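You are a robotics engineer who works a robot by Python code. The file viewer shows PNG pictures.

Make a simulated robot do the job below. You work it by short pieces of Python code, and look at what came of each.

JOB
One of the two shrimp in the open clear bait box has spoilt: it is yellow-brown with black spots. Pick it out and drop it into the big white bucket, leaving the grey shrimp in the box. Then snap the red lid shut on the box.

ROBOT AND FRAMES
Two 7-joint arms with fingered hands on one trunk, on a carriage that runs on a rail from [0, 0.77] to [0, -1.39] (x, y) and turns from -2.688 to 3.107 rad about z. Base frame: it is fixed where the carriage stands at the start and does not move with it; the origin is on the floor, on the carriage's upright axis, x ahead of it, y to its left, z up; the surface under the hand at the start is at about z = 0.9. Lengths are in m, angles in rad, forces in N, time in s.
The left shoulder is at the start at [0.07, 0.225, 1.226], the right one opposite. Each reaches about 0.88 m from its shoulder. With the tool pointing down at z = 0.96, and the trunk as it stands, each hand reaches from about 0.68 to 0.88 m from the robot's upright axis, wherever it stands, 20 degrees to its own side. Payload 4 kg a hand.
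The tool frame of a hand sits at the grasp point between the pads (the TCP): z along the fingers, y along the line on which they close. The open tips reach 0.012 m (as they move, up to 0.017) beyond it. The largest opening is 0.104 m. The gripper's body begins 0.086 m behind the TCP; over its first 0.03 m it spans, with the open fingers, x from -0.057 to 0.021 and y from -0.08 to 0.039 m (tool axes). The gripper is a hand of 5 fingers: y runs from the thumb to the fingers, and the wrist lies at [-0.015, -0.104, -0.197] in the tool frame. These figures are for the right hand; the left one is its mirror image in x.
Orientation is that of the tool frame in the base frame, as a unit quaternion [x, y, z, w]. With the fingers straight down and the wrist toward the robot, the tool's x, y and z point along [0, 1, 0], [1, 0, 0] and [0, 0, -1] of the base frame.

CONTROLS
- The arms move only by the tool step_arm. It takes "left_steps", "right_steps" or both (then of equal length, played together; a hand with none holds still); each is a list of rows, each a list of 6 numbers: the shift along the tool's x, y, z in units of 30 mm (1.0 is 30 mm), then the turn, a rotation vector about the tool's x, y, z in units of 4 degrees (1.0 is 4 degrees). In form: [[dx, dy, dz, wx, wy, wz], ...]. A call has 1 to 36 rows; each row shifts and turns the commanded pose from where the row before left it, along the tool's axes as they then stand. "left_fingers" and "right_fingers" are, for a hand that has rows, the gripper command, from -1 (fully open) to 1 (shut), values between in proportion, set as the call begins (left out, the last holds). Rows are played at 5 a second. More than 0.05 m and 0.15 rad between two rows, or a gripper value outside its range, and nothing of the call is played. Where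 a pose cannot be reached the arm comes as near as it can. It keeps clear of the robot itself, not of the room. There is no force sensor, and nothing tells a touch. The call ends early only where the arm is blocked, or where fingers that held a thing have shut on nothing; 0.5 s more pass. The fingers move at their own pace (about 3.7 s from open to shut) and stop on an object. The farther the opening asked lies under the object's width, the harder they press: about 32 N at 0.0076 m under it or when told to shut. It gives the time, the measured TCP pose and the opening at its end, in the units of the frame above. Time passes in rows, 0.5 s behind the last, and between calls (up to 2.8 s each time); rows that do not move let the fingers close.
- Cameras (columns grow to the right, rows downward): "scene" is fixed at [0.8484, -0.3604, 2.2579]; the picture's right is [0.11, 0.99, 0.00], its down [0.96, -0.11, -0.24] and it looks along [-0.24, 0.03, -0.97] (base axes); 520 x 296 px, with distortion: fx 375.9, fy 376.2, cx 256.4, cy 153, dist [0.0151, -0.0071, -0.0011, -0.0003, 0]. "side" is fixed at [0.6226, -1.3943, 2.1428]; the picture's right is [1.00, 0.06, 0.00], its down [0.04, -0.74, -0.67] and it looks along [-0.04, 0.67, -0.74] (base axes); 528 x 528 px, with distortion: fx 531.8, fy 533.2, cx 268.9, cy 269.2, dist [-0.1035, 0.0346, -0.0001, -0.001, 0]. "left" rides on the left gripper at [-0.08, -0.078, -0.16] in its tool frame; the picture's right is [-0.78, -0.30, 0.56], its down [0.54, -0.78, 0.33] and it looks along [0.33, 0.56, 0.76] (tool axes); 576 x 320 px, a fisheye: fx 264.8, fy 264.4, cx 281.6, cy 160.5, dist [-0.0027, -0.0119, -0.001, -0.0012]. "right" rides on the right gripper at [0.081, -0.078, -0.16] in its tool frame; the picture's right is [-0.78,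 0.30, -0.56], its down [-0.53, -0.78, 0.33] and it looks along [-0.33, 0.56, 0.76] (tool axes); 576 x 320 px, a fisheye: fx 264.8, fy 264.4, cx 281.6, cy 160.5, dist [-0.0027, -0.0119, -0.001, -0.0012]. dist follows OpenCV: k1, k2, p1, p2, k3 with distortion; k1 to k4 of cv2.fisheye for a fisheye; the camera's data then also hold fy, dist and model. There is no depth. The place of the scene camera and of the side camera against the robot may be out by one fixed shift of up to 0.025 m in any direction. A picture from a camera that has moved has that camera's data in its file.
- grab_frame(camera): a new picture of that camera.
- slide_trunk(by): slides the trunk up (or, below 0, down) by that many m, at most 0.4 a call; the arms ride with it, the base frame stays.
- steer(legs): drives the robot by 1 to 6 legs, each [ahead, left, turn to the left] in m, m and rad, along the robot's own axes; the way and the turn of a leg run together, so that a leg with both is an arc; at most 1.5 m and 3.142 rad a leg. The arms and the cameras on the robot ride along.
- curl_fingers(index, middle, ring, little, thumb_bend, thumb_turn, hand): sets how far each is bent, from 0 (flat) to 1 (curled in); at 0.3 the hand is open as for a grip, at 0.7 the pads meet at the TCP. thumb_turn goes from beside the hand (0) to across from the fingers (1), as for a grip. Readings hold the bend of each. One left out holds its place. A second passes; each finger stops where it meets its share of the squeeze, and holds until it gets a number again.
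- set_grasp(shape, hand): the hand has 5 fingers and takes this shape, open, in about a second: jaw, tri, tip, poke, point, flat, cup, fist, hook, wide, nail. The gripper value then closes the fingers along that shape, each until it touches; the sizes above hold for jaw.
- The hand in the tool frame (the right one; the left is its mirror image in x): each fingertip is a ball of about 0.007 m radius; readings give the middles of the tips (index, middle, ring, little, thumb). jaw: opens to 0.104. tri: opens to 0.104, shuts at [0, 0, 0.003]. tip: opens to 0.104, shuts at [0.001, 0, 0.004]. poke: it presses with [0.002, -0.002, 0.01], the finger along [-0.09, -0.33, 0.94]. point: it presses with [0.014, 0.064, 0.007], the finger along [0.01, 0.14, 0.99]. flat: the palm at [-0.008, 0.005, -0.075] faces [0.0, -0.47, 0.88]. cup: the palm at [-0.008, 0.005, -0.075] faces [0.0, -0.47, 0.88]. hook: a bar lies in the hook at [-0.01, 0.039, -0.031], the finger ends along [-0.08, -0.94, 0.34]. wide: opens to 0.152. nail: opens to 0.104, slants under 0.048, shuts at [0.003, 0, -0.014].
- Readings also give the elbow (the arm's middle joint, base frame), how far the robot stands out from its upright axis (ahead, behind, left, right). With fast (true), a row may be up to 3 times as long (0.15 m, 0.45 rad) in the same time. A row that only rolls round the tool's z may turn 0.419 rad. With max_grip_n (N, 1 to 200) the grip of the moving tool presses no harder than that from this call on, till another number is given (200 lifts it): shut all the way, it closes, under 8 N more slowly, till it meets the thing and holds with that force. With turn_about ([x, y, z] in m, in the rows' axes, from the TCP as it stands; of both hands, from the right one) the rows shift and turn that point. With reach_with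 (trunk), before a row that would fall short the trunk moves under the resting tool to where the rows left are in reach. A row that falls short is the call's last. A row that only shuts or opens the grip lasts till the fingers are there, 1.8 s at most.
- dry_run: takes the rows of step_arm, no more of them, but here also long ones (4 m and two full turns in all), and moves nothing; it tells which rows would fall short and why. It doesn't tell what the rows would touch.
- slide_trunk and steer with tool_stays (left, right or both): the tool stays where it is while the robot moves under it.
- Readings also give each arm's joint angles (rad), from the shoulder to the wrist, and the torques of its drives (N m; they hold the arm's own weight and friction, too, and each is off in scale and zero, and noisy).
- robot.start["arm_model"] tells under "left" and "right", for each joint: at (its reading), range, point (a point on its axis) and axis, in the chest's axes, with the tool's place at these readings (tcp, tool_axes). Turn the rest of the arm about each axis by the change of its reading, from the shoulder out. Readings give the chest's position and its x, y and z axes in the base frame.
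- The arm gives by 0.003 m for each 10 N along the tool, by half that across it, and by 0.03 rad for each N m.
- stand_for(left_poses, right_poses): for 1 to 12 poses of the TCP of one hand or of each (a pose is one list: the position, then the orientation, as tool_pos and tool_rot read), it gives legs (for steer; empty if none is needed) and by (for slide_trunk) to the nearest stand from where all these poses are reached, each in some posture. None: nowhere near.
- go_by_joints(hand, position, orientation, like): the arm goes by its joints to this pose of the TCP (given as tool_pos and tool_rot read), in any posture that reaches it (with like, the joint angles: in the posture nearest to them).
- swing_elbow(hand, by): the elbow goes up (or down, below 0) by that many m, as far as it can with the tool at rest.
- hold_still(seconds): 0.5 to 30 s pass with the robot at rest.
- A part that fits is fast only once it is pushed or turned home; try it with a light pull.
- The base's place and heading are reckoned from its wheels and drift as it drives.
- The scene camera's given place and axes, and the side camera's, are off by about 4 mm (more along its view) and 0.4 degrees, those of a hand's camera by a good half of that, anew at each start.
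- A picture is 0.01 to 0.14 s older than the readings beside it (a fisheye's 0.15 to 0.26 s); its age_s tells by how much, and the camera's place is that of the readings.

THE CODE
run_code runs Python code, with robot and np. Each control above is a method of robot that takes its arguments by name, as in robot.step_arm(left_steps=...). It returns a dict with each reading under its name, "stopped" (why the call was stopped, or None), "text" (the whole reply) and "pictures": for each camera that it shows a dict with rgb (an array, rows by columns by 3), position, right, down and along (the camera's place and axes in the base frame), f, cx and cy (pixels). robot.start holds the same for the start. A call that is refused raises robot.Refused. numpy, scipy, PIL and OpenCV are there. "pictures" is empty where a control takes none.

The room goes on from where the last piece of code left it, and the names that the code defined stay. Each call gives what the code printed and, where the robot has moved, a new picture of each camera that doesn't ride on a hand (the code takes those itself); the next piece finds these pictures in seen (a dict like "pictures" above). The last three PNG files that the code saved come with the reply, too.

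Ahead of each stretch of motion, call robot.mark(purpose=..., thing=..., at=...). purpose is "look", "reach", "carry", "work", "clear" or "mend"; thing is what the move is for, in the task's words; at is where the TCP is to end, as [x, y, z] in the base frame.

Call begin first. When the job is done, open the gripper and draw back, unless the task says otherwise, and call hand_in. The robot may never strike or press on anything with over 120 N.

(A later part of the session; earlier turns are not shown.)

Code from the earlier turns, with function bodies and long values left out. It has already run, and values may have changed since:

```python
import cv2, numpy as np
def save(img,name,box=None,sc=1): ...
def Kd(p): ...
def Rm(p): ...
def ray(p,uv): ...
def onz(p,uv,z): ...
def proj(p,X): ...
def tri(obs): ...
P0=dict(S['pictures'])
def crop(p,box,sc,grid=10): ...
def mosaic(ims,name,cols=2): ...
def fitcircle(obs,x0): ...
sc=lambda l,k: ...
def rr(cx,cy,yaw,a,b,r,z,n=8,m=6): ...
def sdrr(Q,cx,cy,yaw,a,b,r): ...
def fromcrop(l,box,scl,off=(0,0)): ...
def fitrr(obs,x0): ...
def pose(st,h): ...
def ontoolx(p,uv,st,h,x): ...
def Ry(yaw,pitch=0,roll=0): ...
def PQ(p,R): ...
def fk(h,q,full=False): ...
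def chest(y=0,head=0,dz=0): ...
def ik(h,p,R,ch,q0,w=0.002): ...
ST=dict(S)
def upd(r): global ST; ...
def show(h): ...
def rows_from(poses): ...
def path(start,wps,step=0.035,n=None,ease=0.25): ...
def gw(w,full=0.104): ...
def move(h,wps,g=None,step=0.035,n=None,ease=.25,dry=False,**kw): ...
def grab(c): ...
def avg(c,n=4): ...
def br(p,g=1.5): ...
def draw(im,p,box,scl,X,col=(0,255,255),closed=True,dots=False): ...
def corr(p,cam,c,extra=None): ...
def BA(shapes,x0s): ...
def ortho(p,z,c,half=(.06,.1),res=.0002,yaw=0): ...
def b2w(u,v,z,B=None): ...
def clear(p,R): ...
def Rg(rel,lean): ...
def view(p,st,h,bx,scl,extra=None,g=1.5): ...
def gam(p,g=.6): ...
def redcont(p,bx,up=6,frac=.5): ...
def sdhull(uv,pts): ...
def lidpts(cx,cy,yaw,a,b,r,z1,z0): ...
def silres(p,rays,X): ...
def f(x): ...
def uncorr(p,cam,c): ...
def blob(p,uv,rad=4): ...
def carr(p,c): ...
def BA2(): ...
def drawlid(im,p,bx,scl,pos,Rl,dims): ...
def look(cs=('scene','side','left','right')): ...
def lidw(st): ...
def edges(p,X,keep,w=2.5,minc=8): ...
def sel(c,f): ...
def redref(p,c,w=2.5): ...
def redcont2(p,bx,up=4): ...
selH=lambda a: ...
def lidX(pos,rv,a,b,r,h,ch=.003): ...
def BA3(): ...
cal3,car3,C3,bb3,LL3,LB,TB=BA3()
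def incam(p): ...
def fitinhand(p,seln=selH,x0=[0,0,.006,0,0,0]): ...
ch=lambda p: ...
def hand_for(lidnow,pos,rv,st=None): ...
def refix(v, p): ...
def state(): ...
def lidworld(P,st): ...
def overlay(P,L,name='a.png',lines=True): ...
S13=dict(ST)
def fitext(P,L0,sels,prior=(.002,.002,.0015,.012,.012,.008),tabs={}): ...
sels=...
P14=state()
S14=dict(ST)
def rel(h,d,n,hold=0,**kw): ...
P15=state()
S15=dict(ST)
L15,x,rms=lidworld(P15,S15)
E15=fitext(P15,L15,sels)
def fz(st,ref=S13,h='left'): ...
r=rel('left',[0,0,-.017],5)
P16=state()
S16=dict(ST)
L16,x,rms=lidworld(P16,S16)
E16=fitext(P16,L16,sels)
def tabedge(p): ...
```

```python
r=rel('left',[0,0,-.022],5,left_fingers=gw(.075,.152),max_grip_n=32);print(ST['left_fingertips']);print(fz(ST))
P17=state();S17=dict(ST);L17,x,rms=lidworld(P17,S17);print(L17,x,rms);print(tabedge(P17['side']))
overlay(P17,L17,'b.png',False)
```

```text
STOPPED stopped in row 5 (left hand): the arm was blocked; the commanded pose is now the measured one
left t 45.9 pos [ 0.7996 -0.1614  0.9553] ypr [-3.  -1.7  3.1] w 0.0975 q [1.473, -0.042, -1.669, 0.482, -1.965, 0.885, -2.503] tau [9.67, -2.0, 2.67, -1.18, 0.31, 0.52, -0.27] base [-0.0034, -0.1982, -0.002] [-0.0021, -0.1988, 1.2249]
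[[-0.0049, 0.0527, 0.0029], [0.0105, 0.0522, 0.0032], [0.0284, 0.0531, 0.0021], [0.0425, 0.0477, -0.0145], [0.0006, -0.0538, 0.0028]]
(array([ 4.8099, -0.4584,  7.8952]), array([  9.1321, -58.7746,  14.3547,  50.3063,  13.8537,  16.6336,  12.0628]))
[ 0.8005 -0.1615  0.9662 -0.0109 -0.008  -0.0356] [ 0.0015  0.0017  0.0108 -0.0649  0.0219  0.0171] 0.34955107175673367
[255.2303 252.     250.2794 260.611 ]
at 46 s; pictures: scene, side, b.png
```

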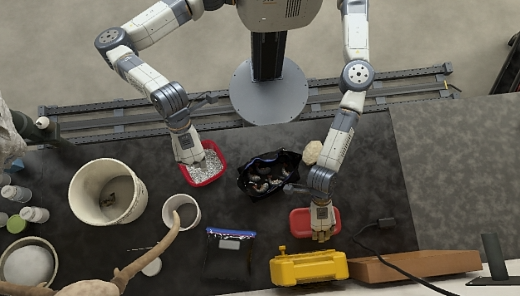

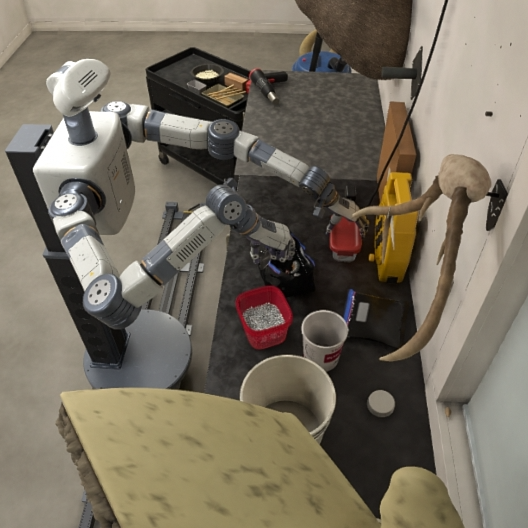

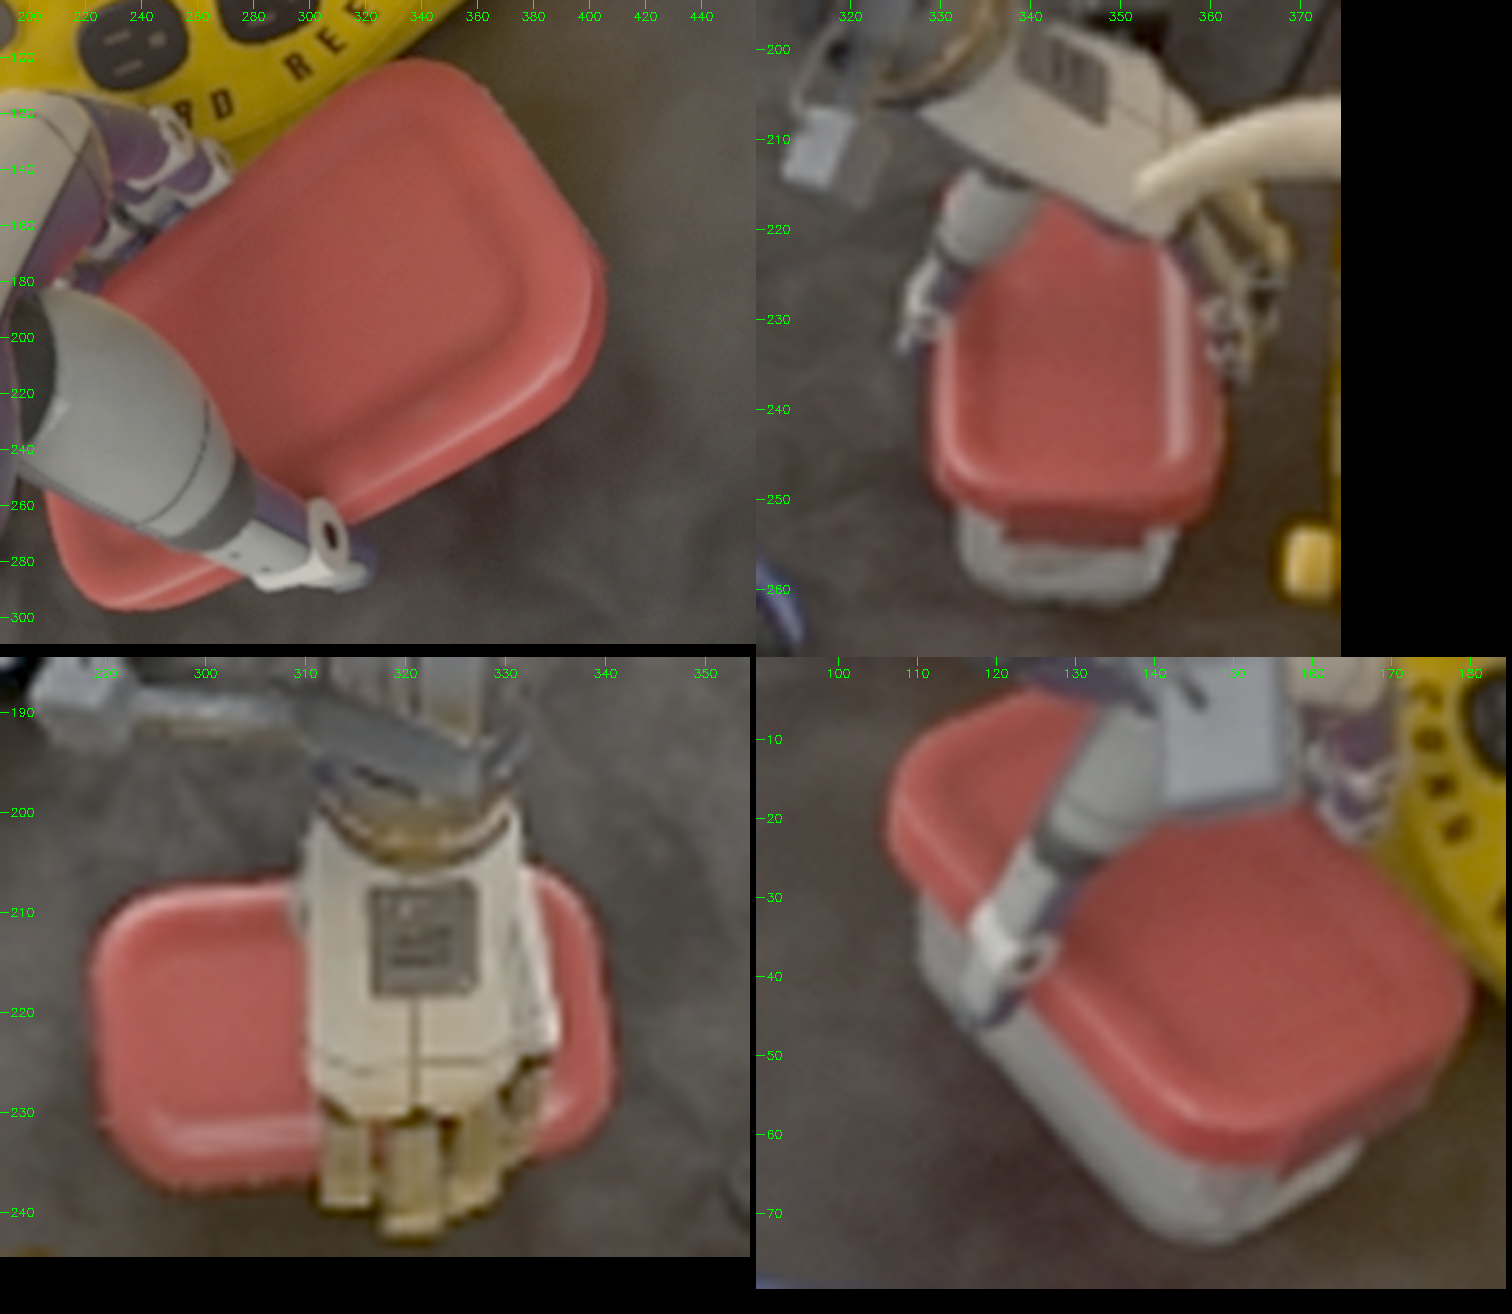

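```python
robot.mark(purpose='work',thing='red lid',at=[.797,-.162,.970])
r=rel('left',[-.003,0,.018],4);print(fz(ST))
P18=state();S18=dict(ST);L18,x,rms=lidworld(P18,S18);print(L18,x,rms);print(tabedge(P17['side']),tabedge(P18['side']))
mosaic([crop(gam(P['side']),(315,218,375,270),11) for P in (P17,P18)]+[crop(gam(P['right']),(95,0,190,82),7) for P in (P17,P18)],'a.png',2)
```

```text
left t 47.3 pos [ 0.7982 -0.1619  0.9632] ypr [-2.9 -1.2  3.1] w 0.0971 q [1.492, -0.012, -1.676, 0.546, -1.969, 0.913, -2.471] tau [17.31, -1.46, 4.8, -2.74, -0.38, -0.95, -0.14] base [-0.0034, -0.1982, -0.002] [-0.0005, -0.1992, 1.2265]
(array([ 0.3701, -0.2233, -1.2075]), array([ -1.3199, -36.3696,   0.512 , -11.6206,  -1.0117,  -0.    ,  -5.4552]))
[ 0.7991 -0.1624  0.9732  0.0052  0.0003 -0.0299] [ 0.0014  0.0012  0.0099 -0.0489  0.0223  0.0195] 0.3769988657119507
[255.2303 252.     250.2794 260.611 ] [254.1707 249.9091 248.7391 259.3618]
at 47 s; pictures: scene, side, a.png
```

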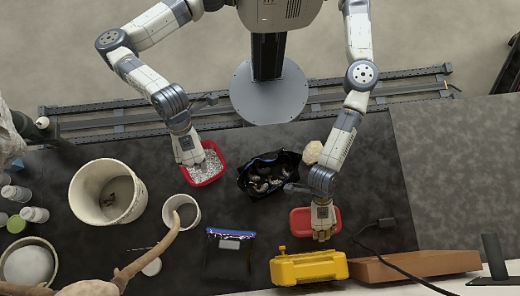

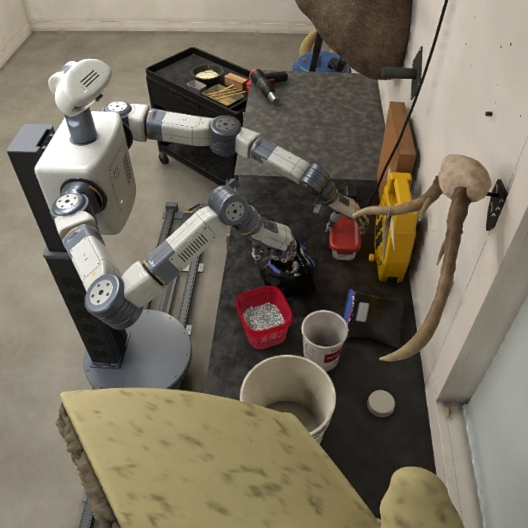

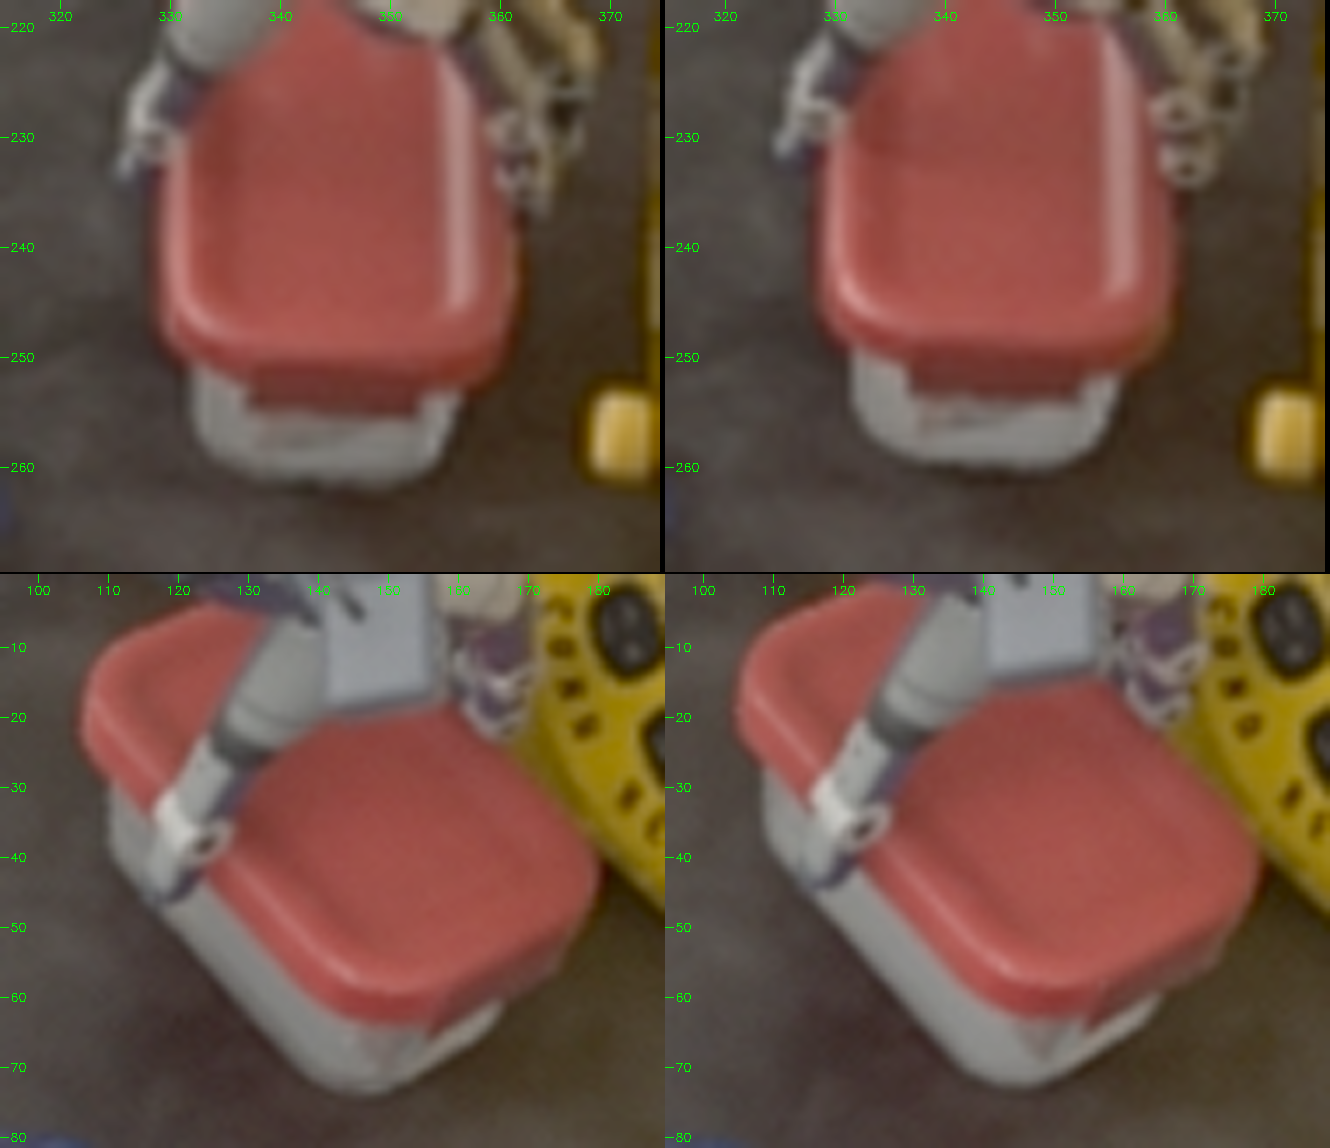

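```python
robot.mark(purpose='carry',thing='bait box',at=[.789,-.166,.956])
r=rel('left',[-.009,-.004,.002],3,left_fingers=gw(.088,.152),max_grip_n=9);print(fz(ST),ST['left_fingertips'])
P19=state();S19=dict(ST);L19,x,rms=lidworld(P19,S19);print(L19,x,rms);print(tabedge(P16['side']),tabedge(P19['side']))
mosaic([crop(gam(P['side']),(315,218,375,270),11) for P in (P16,P19)]+[crop(gam(P['right']),(95,0,190,82),7) for P in (P15,P19)],'a.png',2)
```

```text
left t 48.4 pos [ 0.7886 -0.1644  0.9655] ypr [-2.9 -1.4  3.1] w 0.0936 q [1.504, 0.024, -1.689, 0.641, -1.993, 0.934, -2.405] tau [16.77, -2.18, 5.4, -2.81, -0.42, -0.89, -0.14] base [-0.0034, -0.1982, -0.002] [-0.0004, -0.1991, 1.2265]
(array([ 0.6104, -0.0668, -1.2024]), array([ -0.5842, -98.9799,  -2.4766, -12.324 ,  -1.6462,   0.7435,  -5.419 ])) [[-0.0064, 0.0536, 0.0033], [0.0105, 0.0522, 0.0032], [0.0265, 0.0543, -0.0006], [0.0425, 0.0477, -0.0145], [0.0011, -0.0581, 0.0018]]
[ 0.7886 -0.1644  0.975   0.0261 -0.0239 -0.0444] [ 0.0005  0.0016  0.0094 -0.0277  0.001   0.0054] 0.3776468314522829
[255.0714 250.6667 249.7804 260.218 ] [254.8767 250.6559 249.4585 259.6983]
at 48 s; pictures: scene, side, a.png
```

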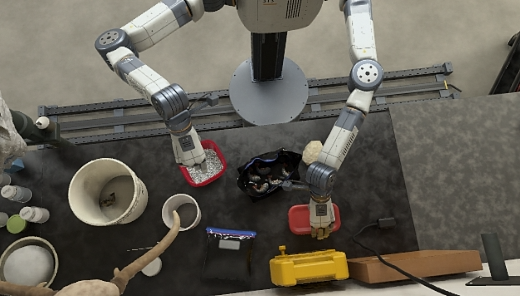

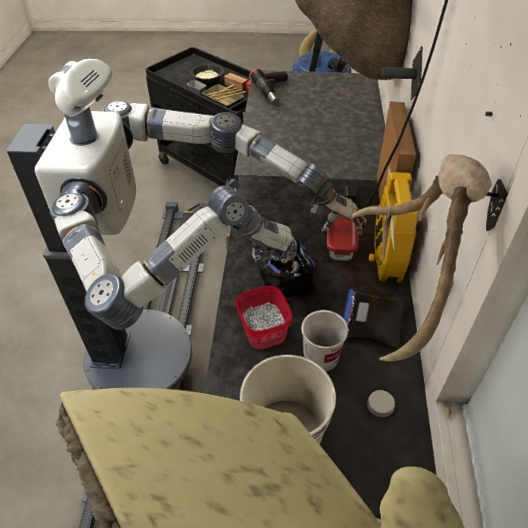

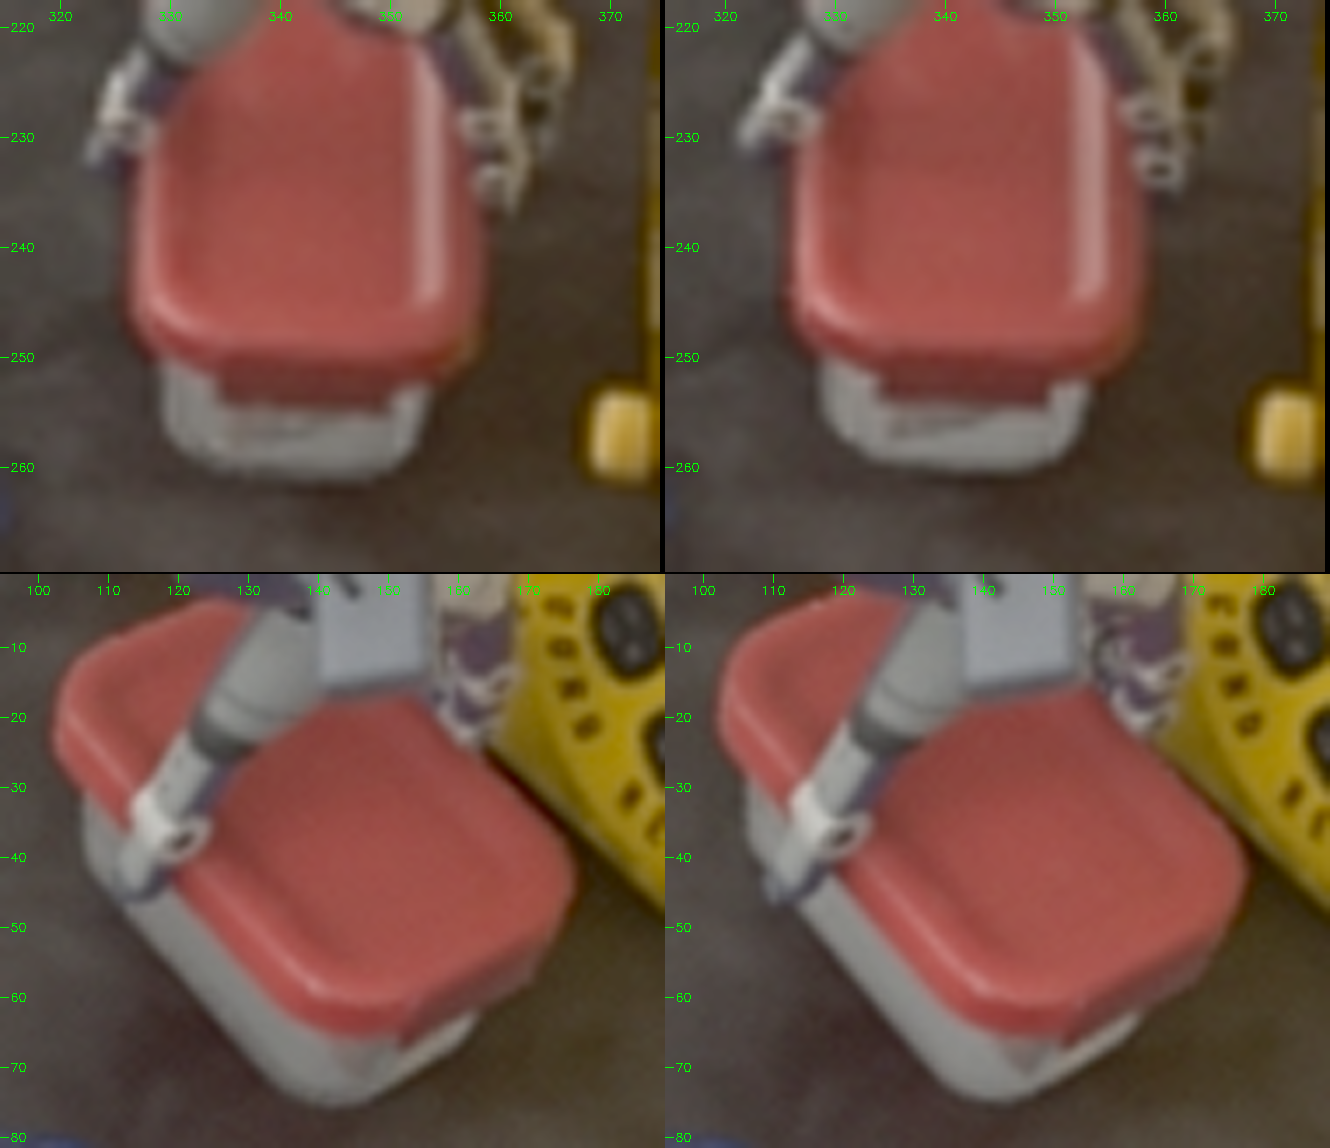

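```python
r=rel('left',[0,0,-.012],4);print(fz(ST))
robot.mark(purpose='clear',thing='red lid',at=[.64,.02,1.17])
upd(robot.step_arm(left_steps=[[0]*6],left_fingers=gw(.12,.152)));show('left');print(ST['left_fingertips'])
if ST['left_width']>.112:
    p,R=pose(ST,'left')
    r=move('left',[(p+[-.002,0,.06],R),([.64,.02,1.17],Ry(0))],step=.038)
P20=state();S20=dict(ST)
s2={'side':lambda a:not(333<a[0]<353 and a[1]>245) and not(a[0]>348 and a[1]<220),'scene':lambda a:not(a[0]<292 and 210<a[1]<230),'right':lambda a:a[1]>2 and not(148<a[0]<175 and a[1]>50)}
E20=fitext(P20,np.array([.789,-.164,.966,0,0,-.04]),s2,prior=(.005,.005,.005,.05,.05,.03))
mosaic([crop(gam(P20['side']),(310,200,380,270),9),crop(gam(P20['scene']),(278,185,348,250),9),crop(gam(P20['right']),(90,0,190,85),7),crop(gam(P20['scene']),(60,150,160,235),7)],'a.png')
save(P20['left']['rgb'],'b.png',None,2.5)
d=lambda c:np.clip(np.abs(P20[c]['rgb'].astype(int)-P0[c]['rgb'].astype(int))*3,0,255).astype(np.uint8)
mosaic([d('scene'),d('side')],'c.png')
```

```text
left t 49.6 pos [ 0.789  -0.1646  0.9569] ypr [-2.9 -1.4  3. ] w 0.094 q [1.489, 0.017, -1.695, 0.627, -1.997, 0.918, -2.405] tau [14.13, -3.2, 4.5, -1.93, -0.06, -0.62, -0.16] base [-0.0034, -0.1982, -0.002] [0.0001, -0.1981, 1.2262]
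(array([1.5215, 0.815 , 2.3846]), array([   3.0881, -146.5717,    1.9396,   14.7905,    5.0026,    4.0965,   -2.7204]))
left t 51.1 pos [ 0.7874 -0.1656  0.9546] ypr [-3.2 -1.2  3.1] w 0.1215 q [1.485, 0.017, -1.696, 0.628, -2.0, 0.916, -2.4] tau [16.6, -1.46, 4.94, -2.45, -0.41, -0.83, -0.12] base [-0.0034, -0.1982, -0.002] [-0.0001, -0.1993, 1.2261]
[[-0.0058, 0.0662, -0.0022], [0.011, 0.0667, -0.0004], [0.0282, 0.068, -0.004], [0.0429, 0.0653, -0.0249], [-0.0001, -0.0672, -0.003]]
left t 54.4 pos [0.6393 0.0198 1.1685] ypr [ 0.3 -0.2 -0.2] w 0.1214 q [1.866, 0.799, -1.573, 1.616, -1.836, 1.33, -2.285] tau [12.66, -2.63, 7.81, -3.55, -0.5, -0.78, -0.17] base [-0.0034, -0.1982, -0.002] [-0.0001, -0.1993, 1.2261]
lid [ 0.7889 -0.1647  0.9671 -0.0072 -0.0131 -0.0384] sd [0.0001 0.0003 0.0002 0.0034 0.0049 0.0029] rms 0.39089976960527795 [95, 121, 153]
rel to box [-0.0023 -0.005 ] 0.009196264709346313 -0.00539592314078359
at 54 s; pictures: scene, side, a.png, b.png, c.png
```

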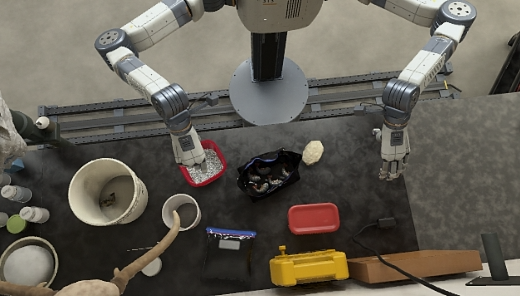

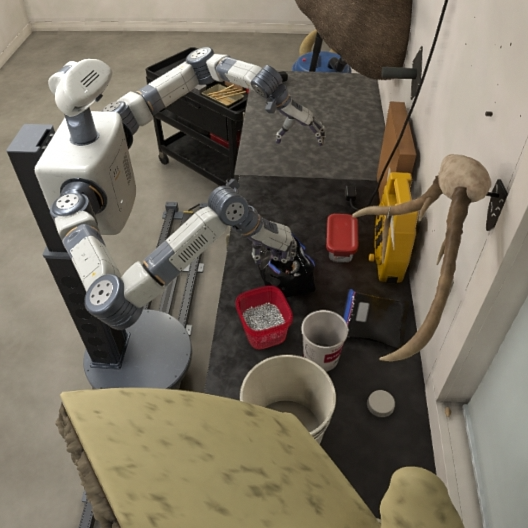

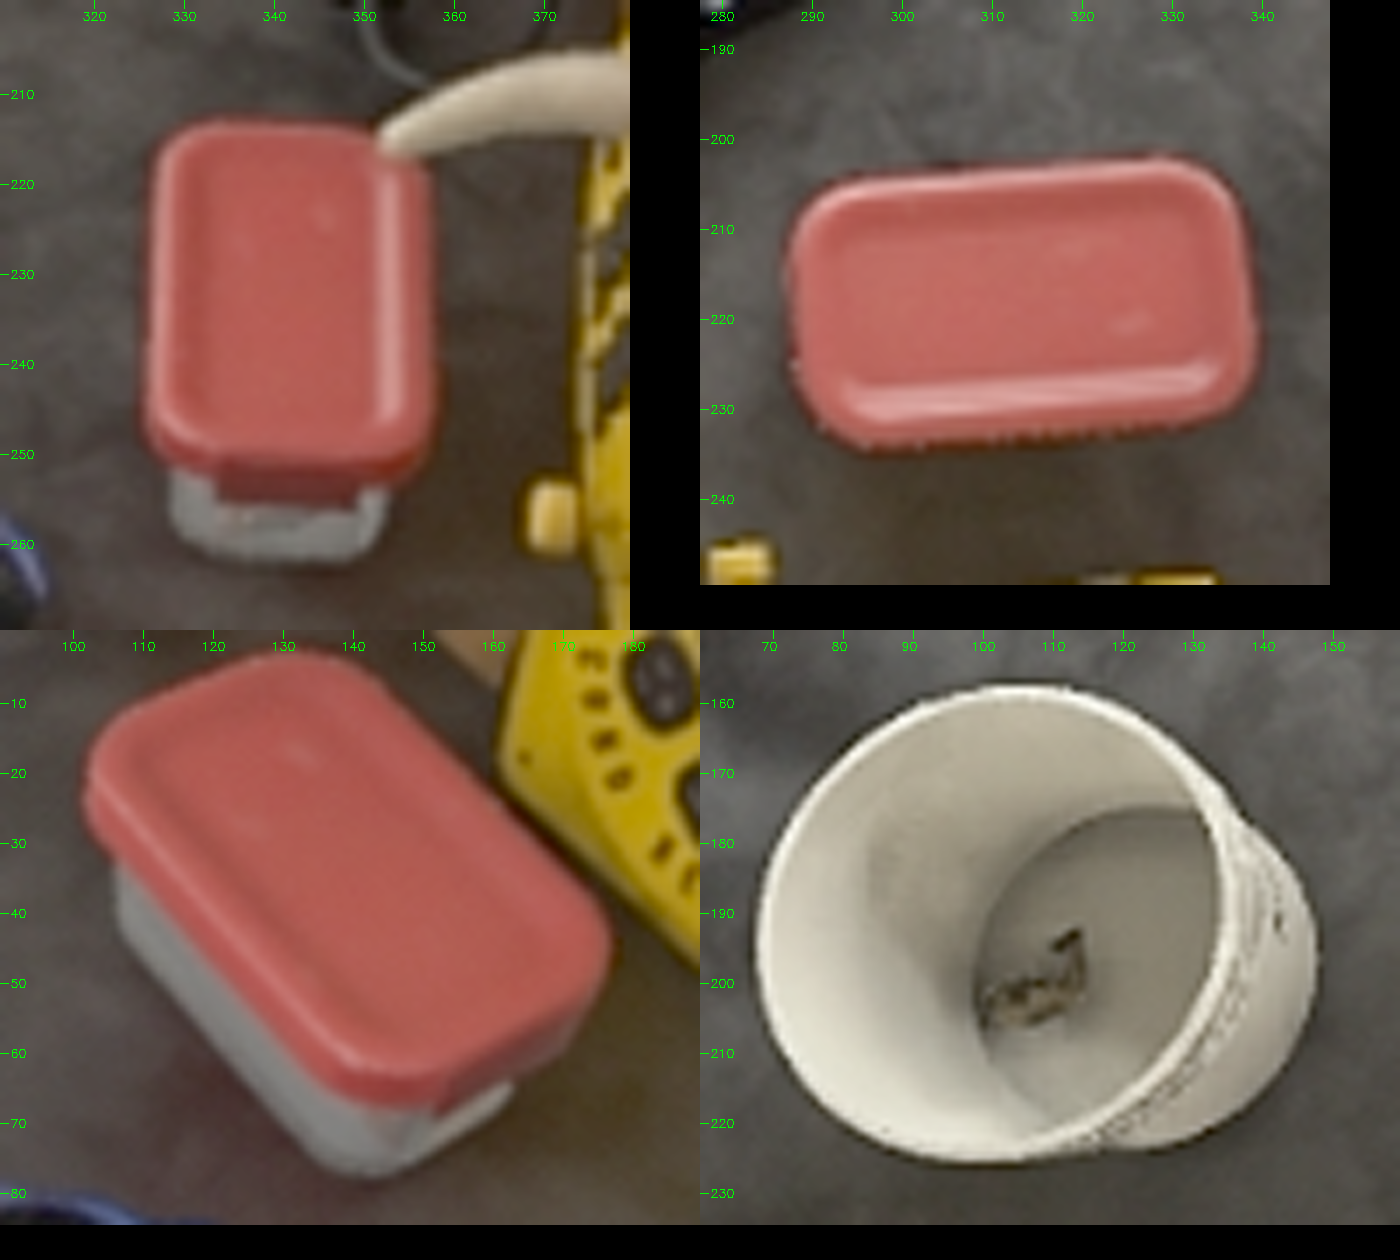

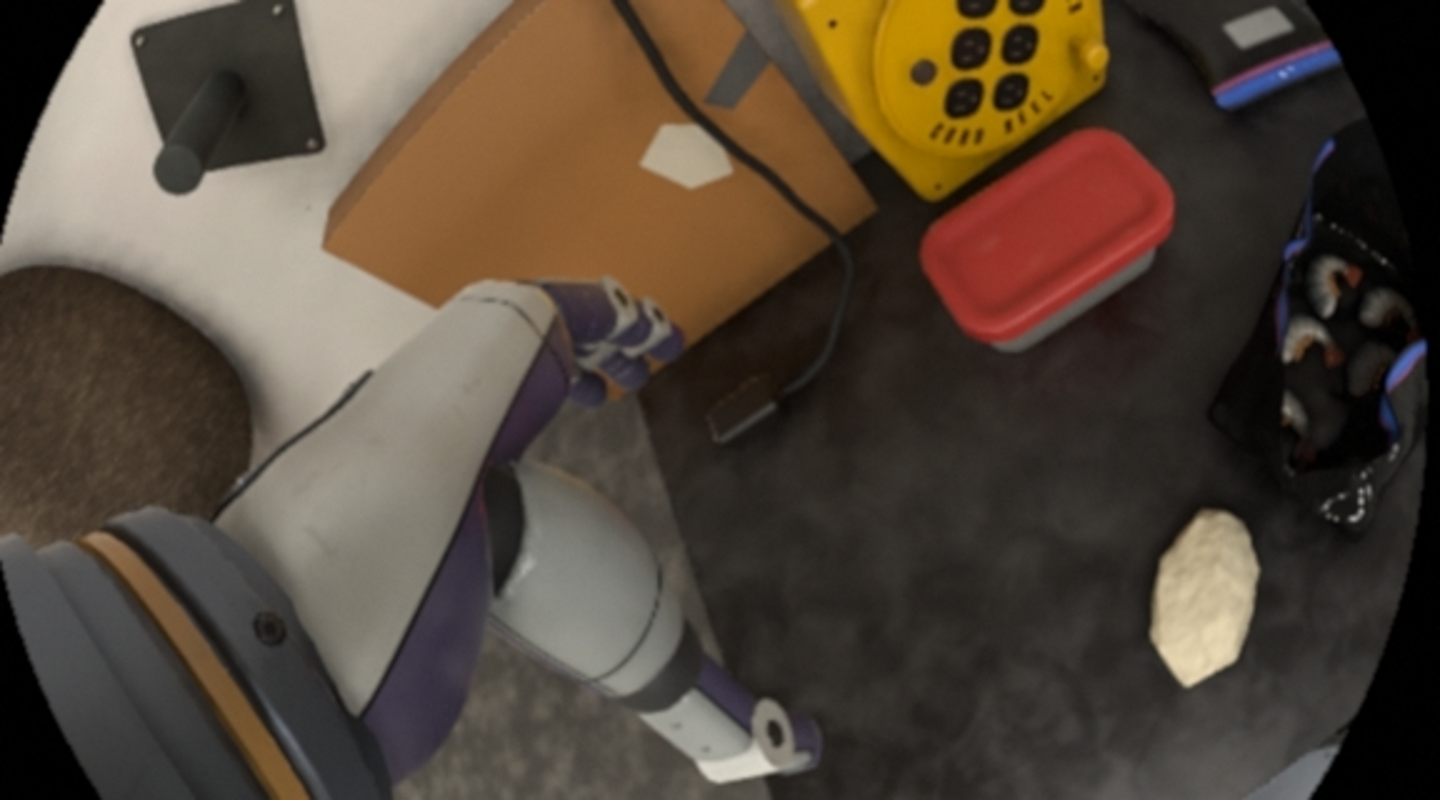

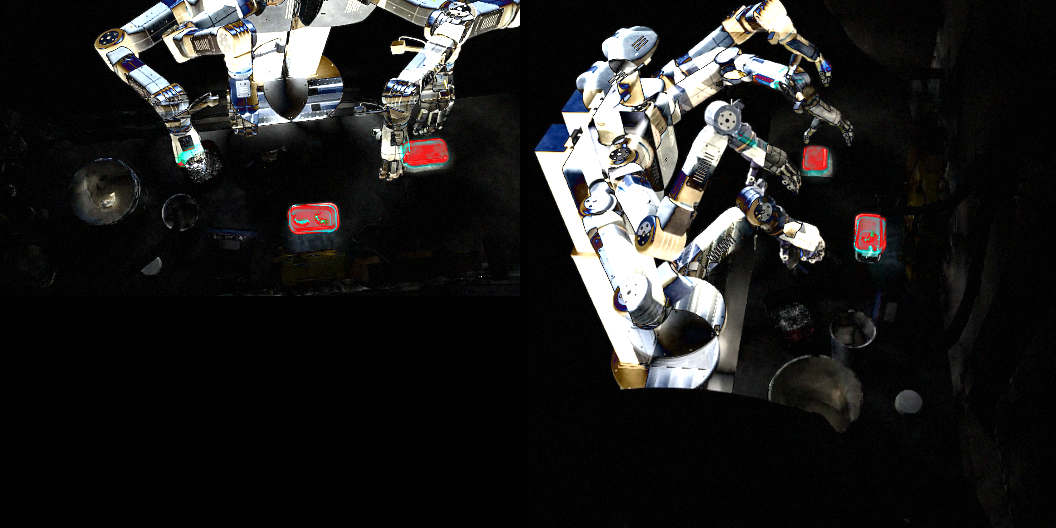

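Request:
hand_in()

```text
Handed in.
```

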